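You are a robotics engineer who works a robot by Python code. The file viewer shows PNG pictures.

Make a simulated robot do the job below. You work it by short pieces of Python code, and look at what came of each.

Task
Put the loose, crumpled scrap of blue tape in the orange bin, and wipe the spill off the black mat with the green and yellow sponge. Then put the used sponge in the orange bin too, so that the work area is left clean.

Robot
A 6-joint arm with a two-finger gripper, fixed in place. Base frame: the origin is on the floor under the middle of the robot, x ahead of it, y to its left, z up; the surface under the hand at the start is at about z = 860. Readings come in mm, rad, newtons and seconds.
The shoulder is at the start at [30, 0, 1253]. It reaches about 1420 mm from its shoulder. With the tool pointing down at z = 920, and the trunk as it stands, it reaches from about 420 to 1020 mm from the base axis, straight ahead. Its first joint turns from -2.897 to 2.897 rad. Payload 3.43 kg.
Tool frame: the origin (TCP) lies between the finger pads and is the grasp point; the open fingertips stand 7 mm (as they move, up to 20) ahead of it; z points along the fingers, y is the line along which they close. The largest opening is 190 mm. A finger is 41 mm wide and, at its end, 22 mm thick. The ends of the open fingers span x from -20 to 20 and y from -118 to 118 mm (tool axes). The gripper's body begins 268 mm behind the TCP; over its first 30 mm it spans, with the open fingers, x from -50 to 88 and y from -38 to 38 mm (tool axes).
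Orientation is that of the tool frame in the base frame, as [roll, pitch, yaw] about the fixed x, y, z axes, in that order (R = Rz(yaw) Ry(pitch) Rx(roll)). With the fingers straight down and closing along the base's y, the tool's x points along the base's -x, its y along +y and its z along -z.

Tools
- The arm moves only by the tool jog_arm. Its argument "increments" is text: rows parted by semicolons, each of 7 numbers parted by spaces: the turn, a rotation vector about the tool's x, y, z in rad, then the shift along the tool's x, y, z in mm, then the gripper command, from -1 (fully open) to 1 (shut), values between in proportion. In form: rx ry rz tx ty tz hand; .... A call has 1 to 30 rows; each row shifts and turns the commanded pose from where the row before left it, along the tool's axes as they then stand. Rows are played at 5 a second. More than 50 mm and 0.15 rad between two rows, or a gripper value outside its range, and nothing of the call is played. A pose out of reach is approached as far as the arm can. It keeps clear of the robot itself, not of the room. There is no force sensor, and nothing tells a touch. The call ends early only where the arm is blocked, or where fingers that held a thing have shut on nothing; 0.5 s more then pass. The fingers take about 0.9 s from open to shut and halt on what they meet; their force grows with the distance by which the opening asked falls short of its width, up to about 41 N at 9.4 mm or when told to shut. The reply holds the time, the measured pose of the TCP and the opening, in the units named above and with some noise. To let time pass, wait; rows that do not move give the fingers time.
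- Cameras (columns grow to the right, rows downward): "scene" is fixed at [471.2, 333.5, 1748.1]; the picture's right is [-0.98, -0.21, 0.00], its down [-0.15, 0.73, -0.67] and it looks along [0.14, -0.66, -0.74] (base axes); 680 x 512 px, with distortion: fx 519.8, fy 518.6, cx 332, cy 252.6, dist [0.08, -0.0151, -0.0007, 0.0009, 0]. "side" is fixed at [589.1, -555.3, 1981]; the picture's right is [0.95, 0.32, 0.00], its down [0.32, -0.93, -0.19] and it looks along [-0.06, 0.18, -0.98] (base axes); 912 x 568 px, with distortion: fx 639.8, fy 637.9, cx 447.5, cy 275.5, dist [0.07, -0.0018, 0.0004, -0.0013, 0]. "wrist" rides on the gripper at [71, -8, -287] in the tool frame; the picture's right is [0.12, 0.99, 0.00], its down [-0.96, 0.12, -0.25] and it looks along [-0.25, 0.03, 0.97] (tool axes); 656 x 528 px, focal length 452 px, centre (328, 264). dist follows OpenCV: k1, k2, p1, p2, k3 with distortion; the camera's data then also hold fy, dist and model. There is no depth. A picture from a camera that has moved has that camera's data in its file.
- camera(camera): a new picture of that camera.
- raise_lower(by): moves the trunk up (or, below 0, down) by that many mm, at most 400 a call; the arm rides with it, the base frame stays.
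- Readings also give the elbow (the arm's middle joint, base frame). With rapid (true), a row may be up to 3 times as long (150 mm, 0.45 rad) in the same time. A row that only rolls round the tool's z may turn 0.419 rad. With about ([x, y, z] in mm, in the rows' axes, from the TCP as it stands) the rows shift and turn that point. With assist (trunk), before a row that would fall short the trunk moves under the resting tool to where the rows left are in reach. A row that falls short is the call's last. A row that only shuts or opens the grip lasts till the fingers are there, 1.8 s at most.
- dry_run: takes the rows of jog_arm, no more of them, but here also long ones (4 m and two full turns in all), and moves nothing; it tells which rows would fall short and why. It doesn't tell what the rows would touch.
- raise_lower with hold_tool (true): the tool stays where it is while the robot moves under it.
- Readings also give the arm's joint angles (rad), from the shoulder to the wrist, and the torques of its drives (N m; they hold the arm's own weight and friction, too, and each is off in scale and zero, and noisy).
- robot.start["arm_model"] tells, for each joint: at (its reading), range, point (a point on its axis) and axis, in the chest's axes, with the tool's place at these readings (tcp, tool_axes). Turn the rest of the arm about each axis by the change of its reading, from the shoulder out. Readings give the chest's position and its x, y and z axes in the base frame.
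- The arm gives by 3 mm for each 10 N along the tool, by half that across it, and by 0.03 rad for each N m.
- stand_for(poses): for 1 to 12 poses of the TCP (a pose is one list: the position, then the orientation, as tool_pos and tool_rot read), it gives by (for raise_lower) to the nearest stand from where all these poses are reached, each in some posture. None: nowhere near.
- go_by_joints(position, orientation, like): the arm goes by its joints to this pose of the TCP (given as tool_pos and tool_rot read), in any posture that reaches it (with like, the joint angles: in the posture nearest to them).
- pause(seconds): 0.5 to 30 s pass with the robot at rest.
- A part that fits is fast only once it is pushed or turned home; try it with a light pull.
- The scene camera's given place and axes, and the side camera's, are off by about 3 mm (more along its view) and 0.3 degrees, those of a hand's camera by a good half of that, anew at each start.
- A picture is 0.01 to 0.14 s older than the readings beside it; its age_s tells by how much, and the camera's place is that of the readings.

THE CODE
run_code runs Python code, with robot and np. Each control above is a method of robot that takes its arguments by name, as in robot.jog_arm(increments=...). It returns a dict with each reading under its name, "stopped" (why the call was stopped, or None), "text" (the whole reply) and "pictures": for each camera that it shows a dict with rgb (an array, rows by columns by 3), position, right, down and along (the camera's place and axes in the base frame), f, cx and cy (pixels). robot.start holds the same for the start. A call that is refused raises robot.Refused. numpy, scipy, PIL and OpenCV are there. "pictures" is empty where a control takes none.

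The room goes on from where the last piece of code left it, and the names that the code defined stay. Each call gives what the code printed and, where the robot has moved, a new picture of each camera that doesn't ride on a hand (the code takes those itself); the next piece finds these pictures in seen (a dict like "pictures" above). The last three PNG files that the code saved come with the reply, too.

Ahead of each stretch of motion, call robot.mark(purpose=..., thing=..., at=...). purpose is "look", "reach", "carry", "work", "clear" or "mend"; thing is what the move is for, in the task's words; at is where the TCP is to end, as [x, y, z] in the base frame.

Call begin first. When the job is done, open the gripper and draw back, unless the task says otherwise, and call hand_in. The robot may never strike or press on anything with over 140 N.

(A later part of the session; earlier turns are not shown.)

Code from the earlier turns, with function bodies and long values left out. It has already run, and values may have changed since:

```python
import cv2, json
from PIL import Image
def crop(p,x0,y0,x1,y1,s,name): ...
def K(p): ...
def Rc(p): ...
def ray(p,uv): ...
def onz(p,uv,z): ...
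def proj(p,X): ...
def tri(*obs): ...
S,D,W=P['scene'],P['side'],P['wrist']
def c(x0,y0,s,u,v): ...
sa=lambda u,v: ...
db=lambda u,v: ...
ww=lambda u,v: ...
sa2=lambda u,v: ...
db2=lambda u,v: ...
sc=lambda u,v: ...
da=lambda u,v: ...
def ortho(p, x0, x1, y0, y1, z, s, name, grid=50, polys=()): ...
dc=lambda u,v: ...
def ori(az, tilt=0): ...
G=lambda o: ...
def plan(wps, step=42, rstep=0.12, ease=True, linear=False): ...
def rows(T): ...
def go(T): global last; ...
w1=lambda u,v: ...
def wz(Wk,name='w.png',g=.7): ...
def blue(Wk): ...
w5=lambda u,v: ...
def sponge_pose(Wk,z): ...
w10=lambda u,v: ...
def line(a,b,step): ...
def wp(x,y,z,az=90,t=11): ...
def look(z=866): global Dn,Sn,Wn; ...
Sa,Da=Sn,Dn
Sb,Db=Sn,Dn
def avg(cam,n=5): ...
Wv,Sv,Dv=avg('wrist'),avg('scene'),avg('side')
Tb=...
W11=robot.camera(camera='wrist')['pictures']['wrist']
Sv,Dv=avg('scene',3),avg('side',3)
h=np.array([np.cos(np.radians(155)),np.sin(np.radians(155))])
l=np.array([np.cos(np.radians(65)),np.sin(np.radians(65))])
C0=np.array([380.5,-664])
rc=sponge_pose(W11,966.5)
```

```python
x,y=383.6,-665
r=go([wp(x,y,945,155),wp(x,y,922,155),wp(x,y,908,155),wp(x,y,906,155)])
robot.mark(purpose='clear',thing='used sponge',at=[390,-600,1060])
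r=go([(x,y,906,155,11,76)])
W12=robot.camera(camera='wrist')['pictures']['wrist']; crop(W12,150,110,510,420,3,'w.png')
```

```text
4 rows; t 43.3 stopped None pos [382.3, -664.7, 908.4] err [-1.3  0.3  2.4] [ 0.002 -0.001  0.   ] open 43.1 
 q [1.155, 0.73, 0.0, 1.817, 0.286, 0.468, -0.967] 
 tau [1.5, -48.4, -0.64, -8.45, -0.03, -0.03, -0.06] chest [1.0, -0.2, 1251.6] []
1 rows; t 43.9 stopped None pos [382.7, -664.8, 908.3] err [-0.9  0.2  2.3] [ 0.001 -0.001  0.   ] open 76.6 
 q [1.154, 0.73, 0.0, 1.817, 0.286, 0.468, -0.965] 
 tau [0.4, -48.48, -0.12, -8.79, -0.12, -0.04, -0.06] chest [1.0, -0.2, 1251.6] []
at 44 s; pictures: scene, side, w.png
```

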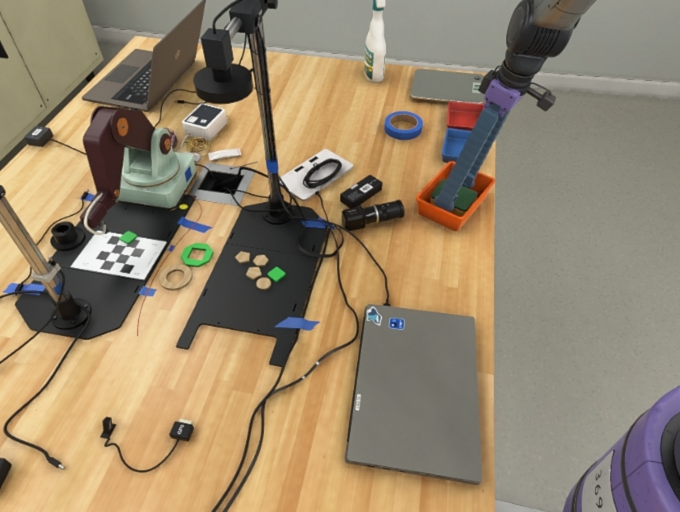

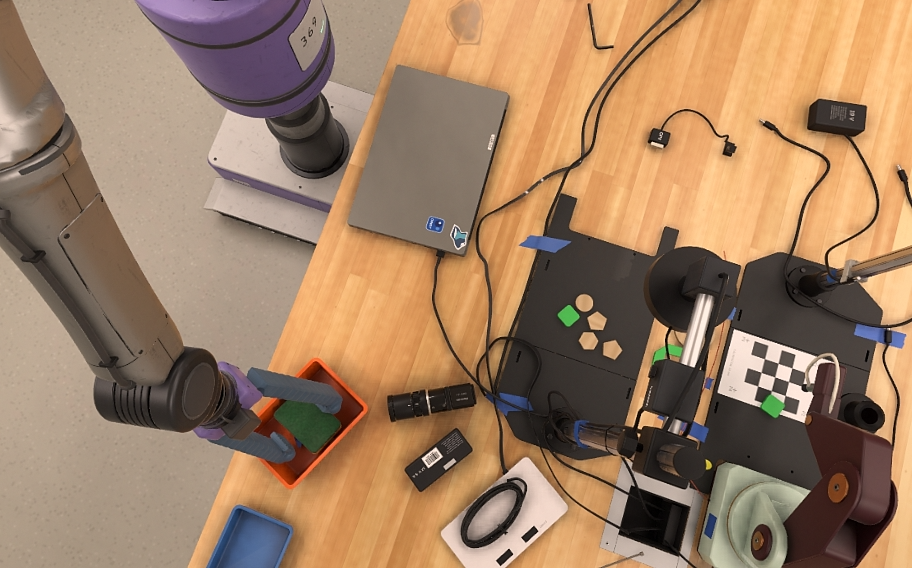

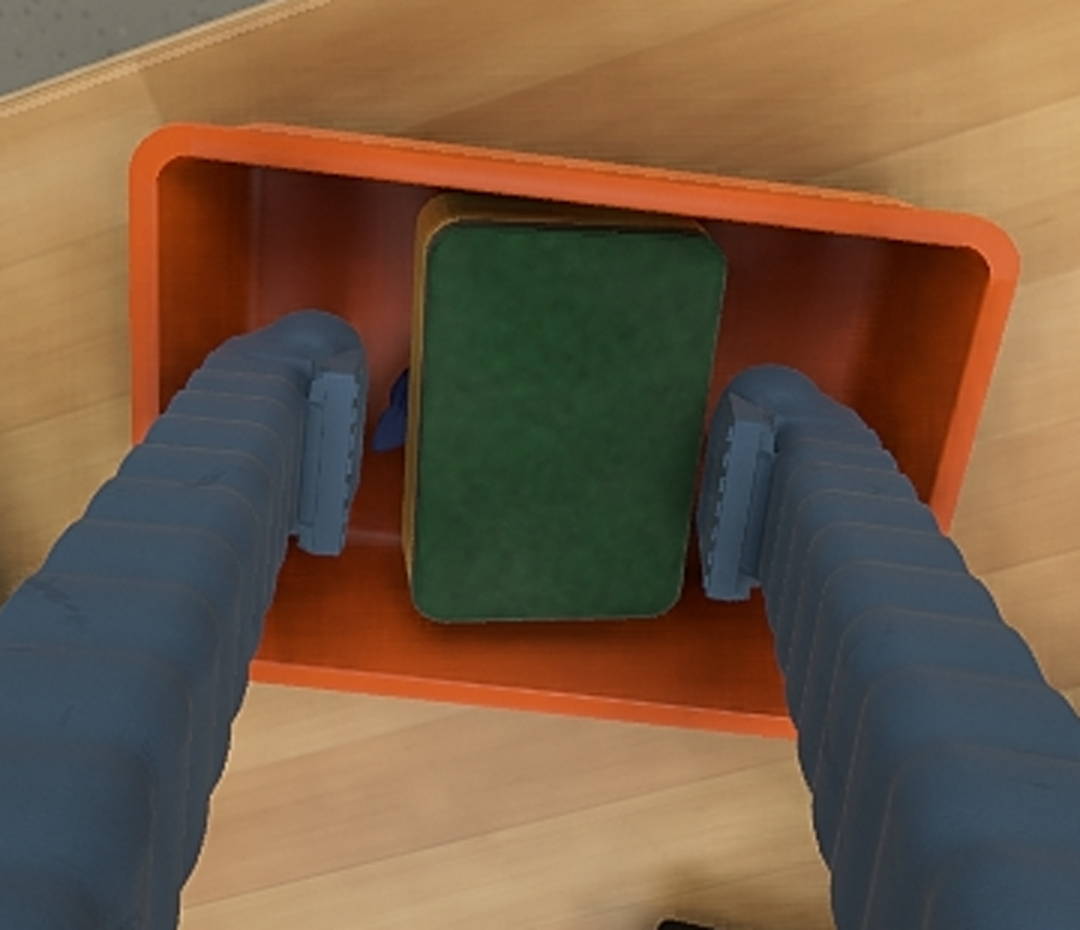

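```python
robot.mark(purpose='clear',thing='used sponge',at=[384,-664,1080])
r=go([(384,-664,920,155,11,86),(384,-664,950,155,11,90),(384,-664,990,155,11,100),(384,-664,1032,155,11,140),(384,-664,1065,155,11,190),(384,-664,1080,155,11,190)])
W13=robot.camera(camera='wrist')['pictures']['wrist']; crop(W13,170,60,490,320,3,'w.png')
Sv,Dv=avg('scene',3),avg('side',3)
Image.fromarray(np.hstack([ortho(p,660,900,-350,-110,866,3,None,0) for p in (Sv,Dv)])).save('c.png')
df=np.clip(np.abs(Dv['rgb'].astype(int)-D['rgb'].astype(int))*3,0,255).astype('u1')
zb=cv2.resize(Sv['rgb'][150:240,408:503],(600,568),interpolation=cv2.INTER_CUBIC)
Image.fromarray(np.hstack([df,zb])).save('d.png')
```

```text
6 rows; t 45.8 stopped None pos [382.2, -664.5, 1080.6] err [-1.8 -0.5  0.6] [ 0.003 -0.    -0.003] open 190.2 
 q [1.152, 0.531, 0.0, 1.71, 0.183, 0.764, -0.836] 
 tau [0.85, -42.5, -0.57, -11.01, 0.0, 0.11, -0.11] chest [1.0, -0.3, 1251.6] []
at 46 s; pictures: scene, side, w.png, c.png, d.png
```

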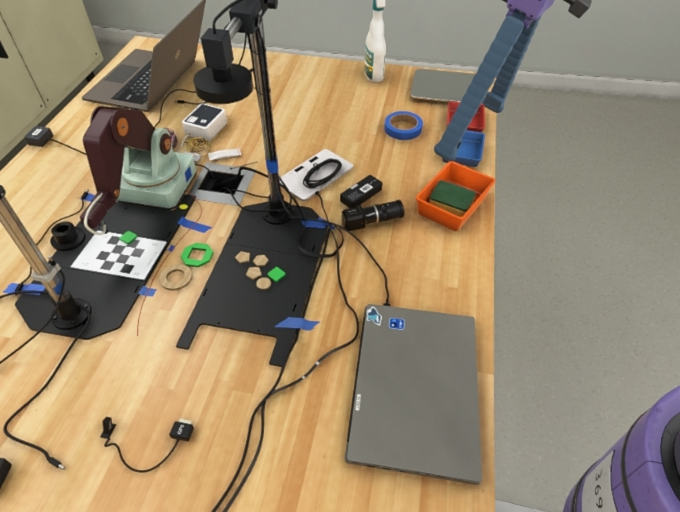

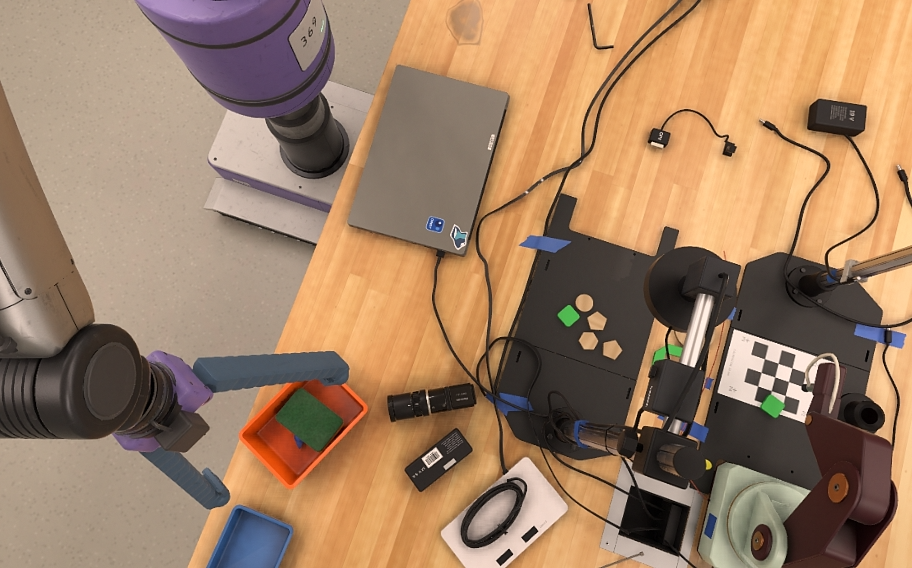

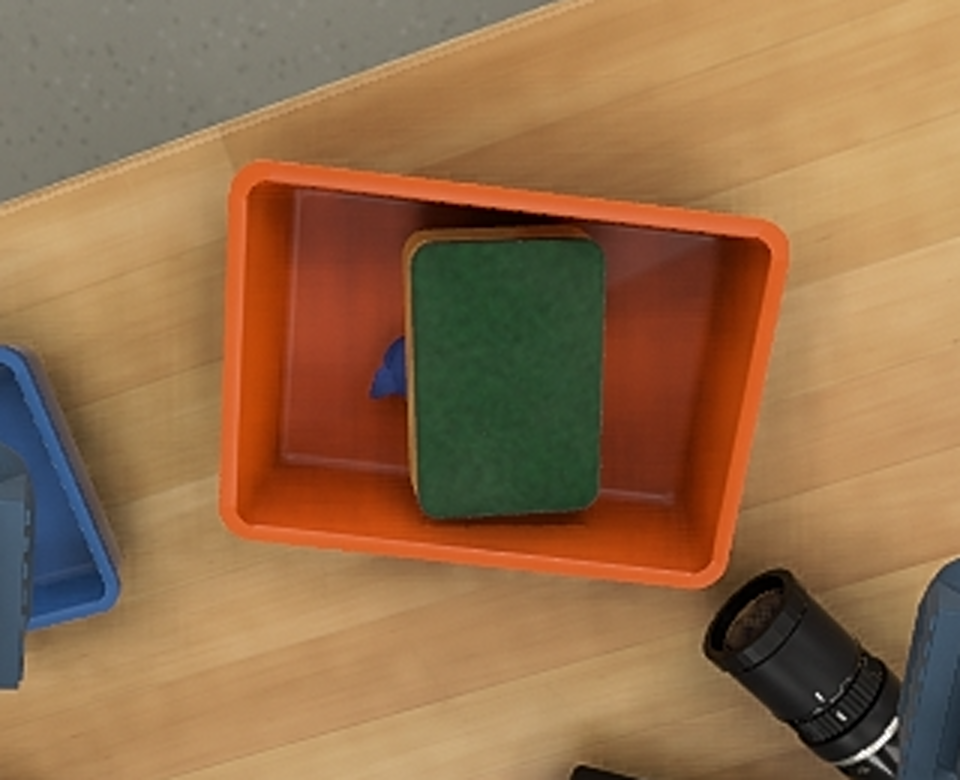

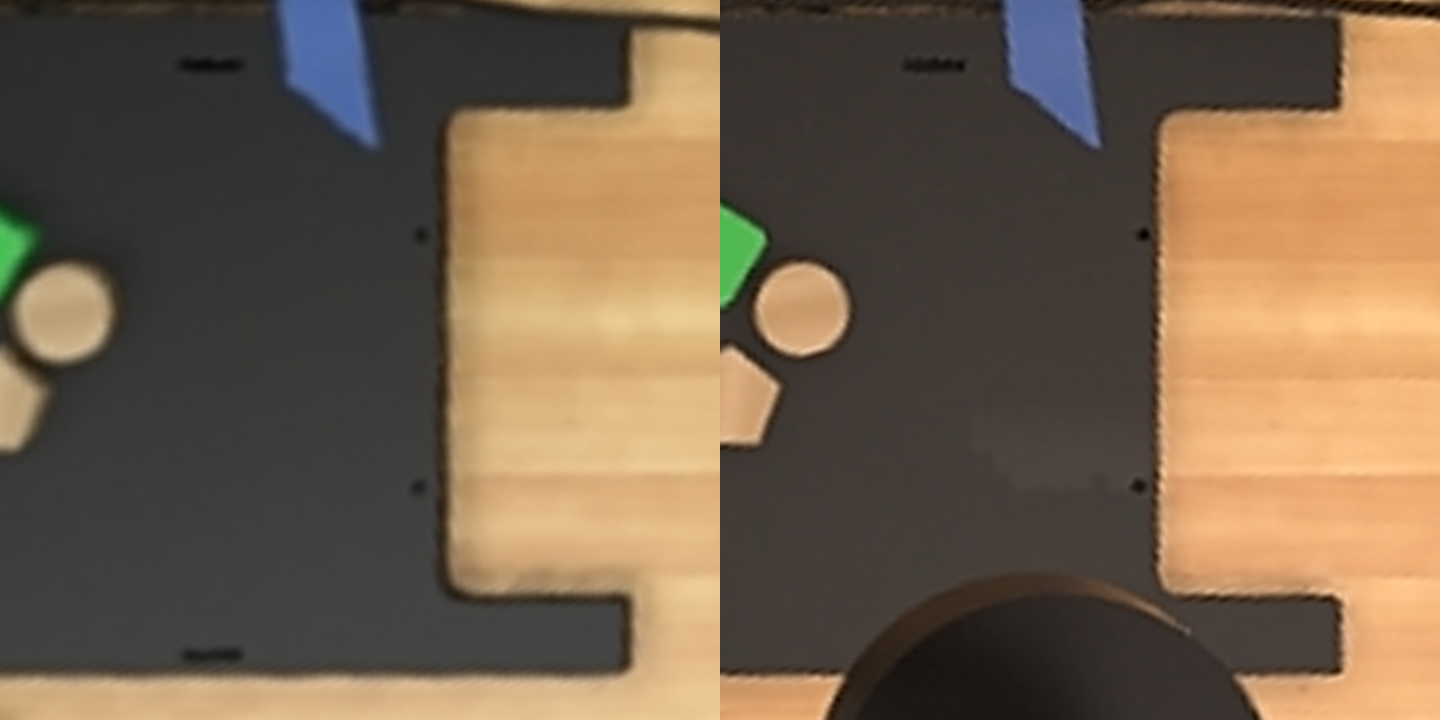

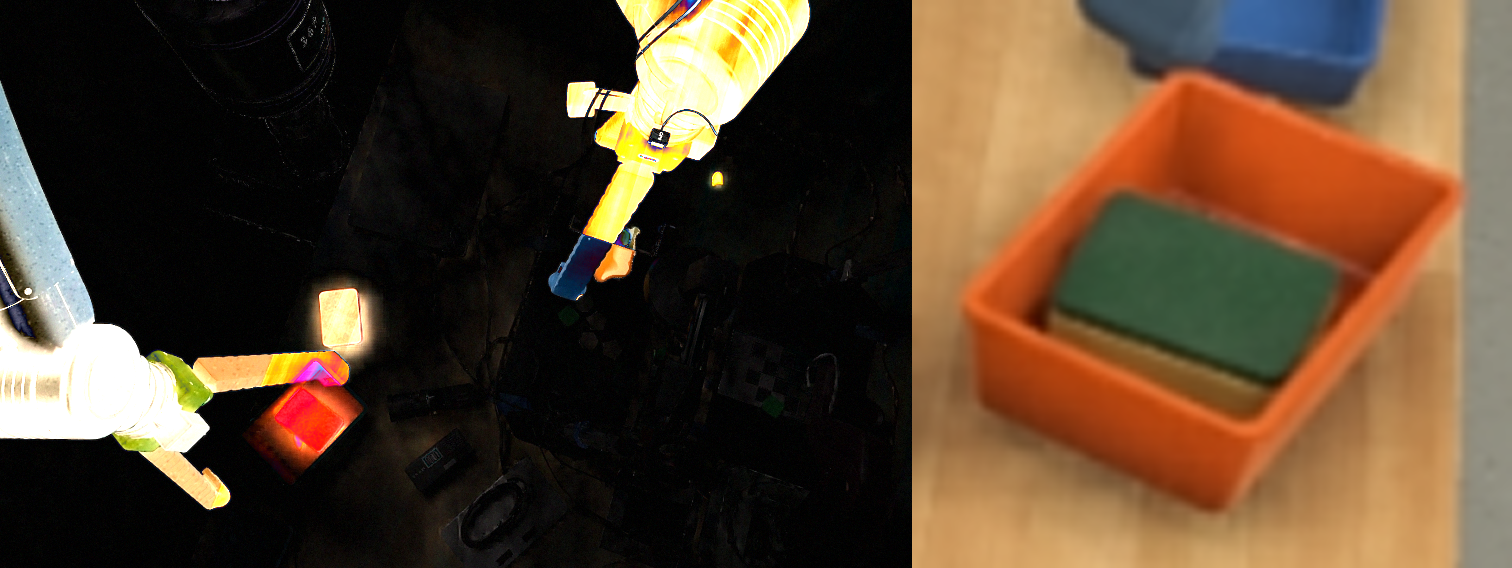

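Request:
hand_in()

```text
Handed in.
```

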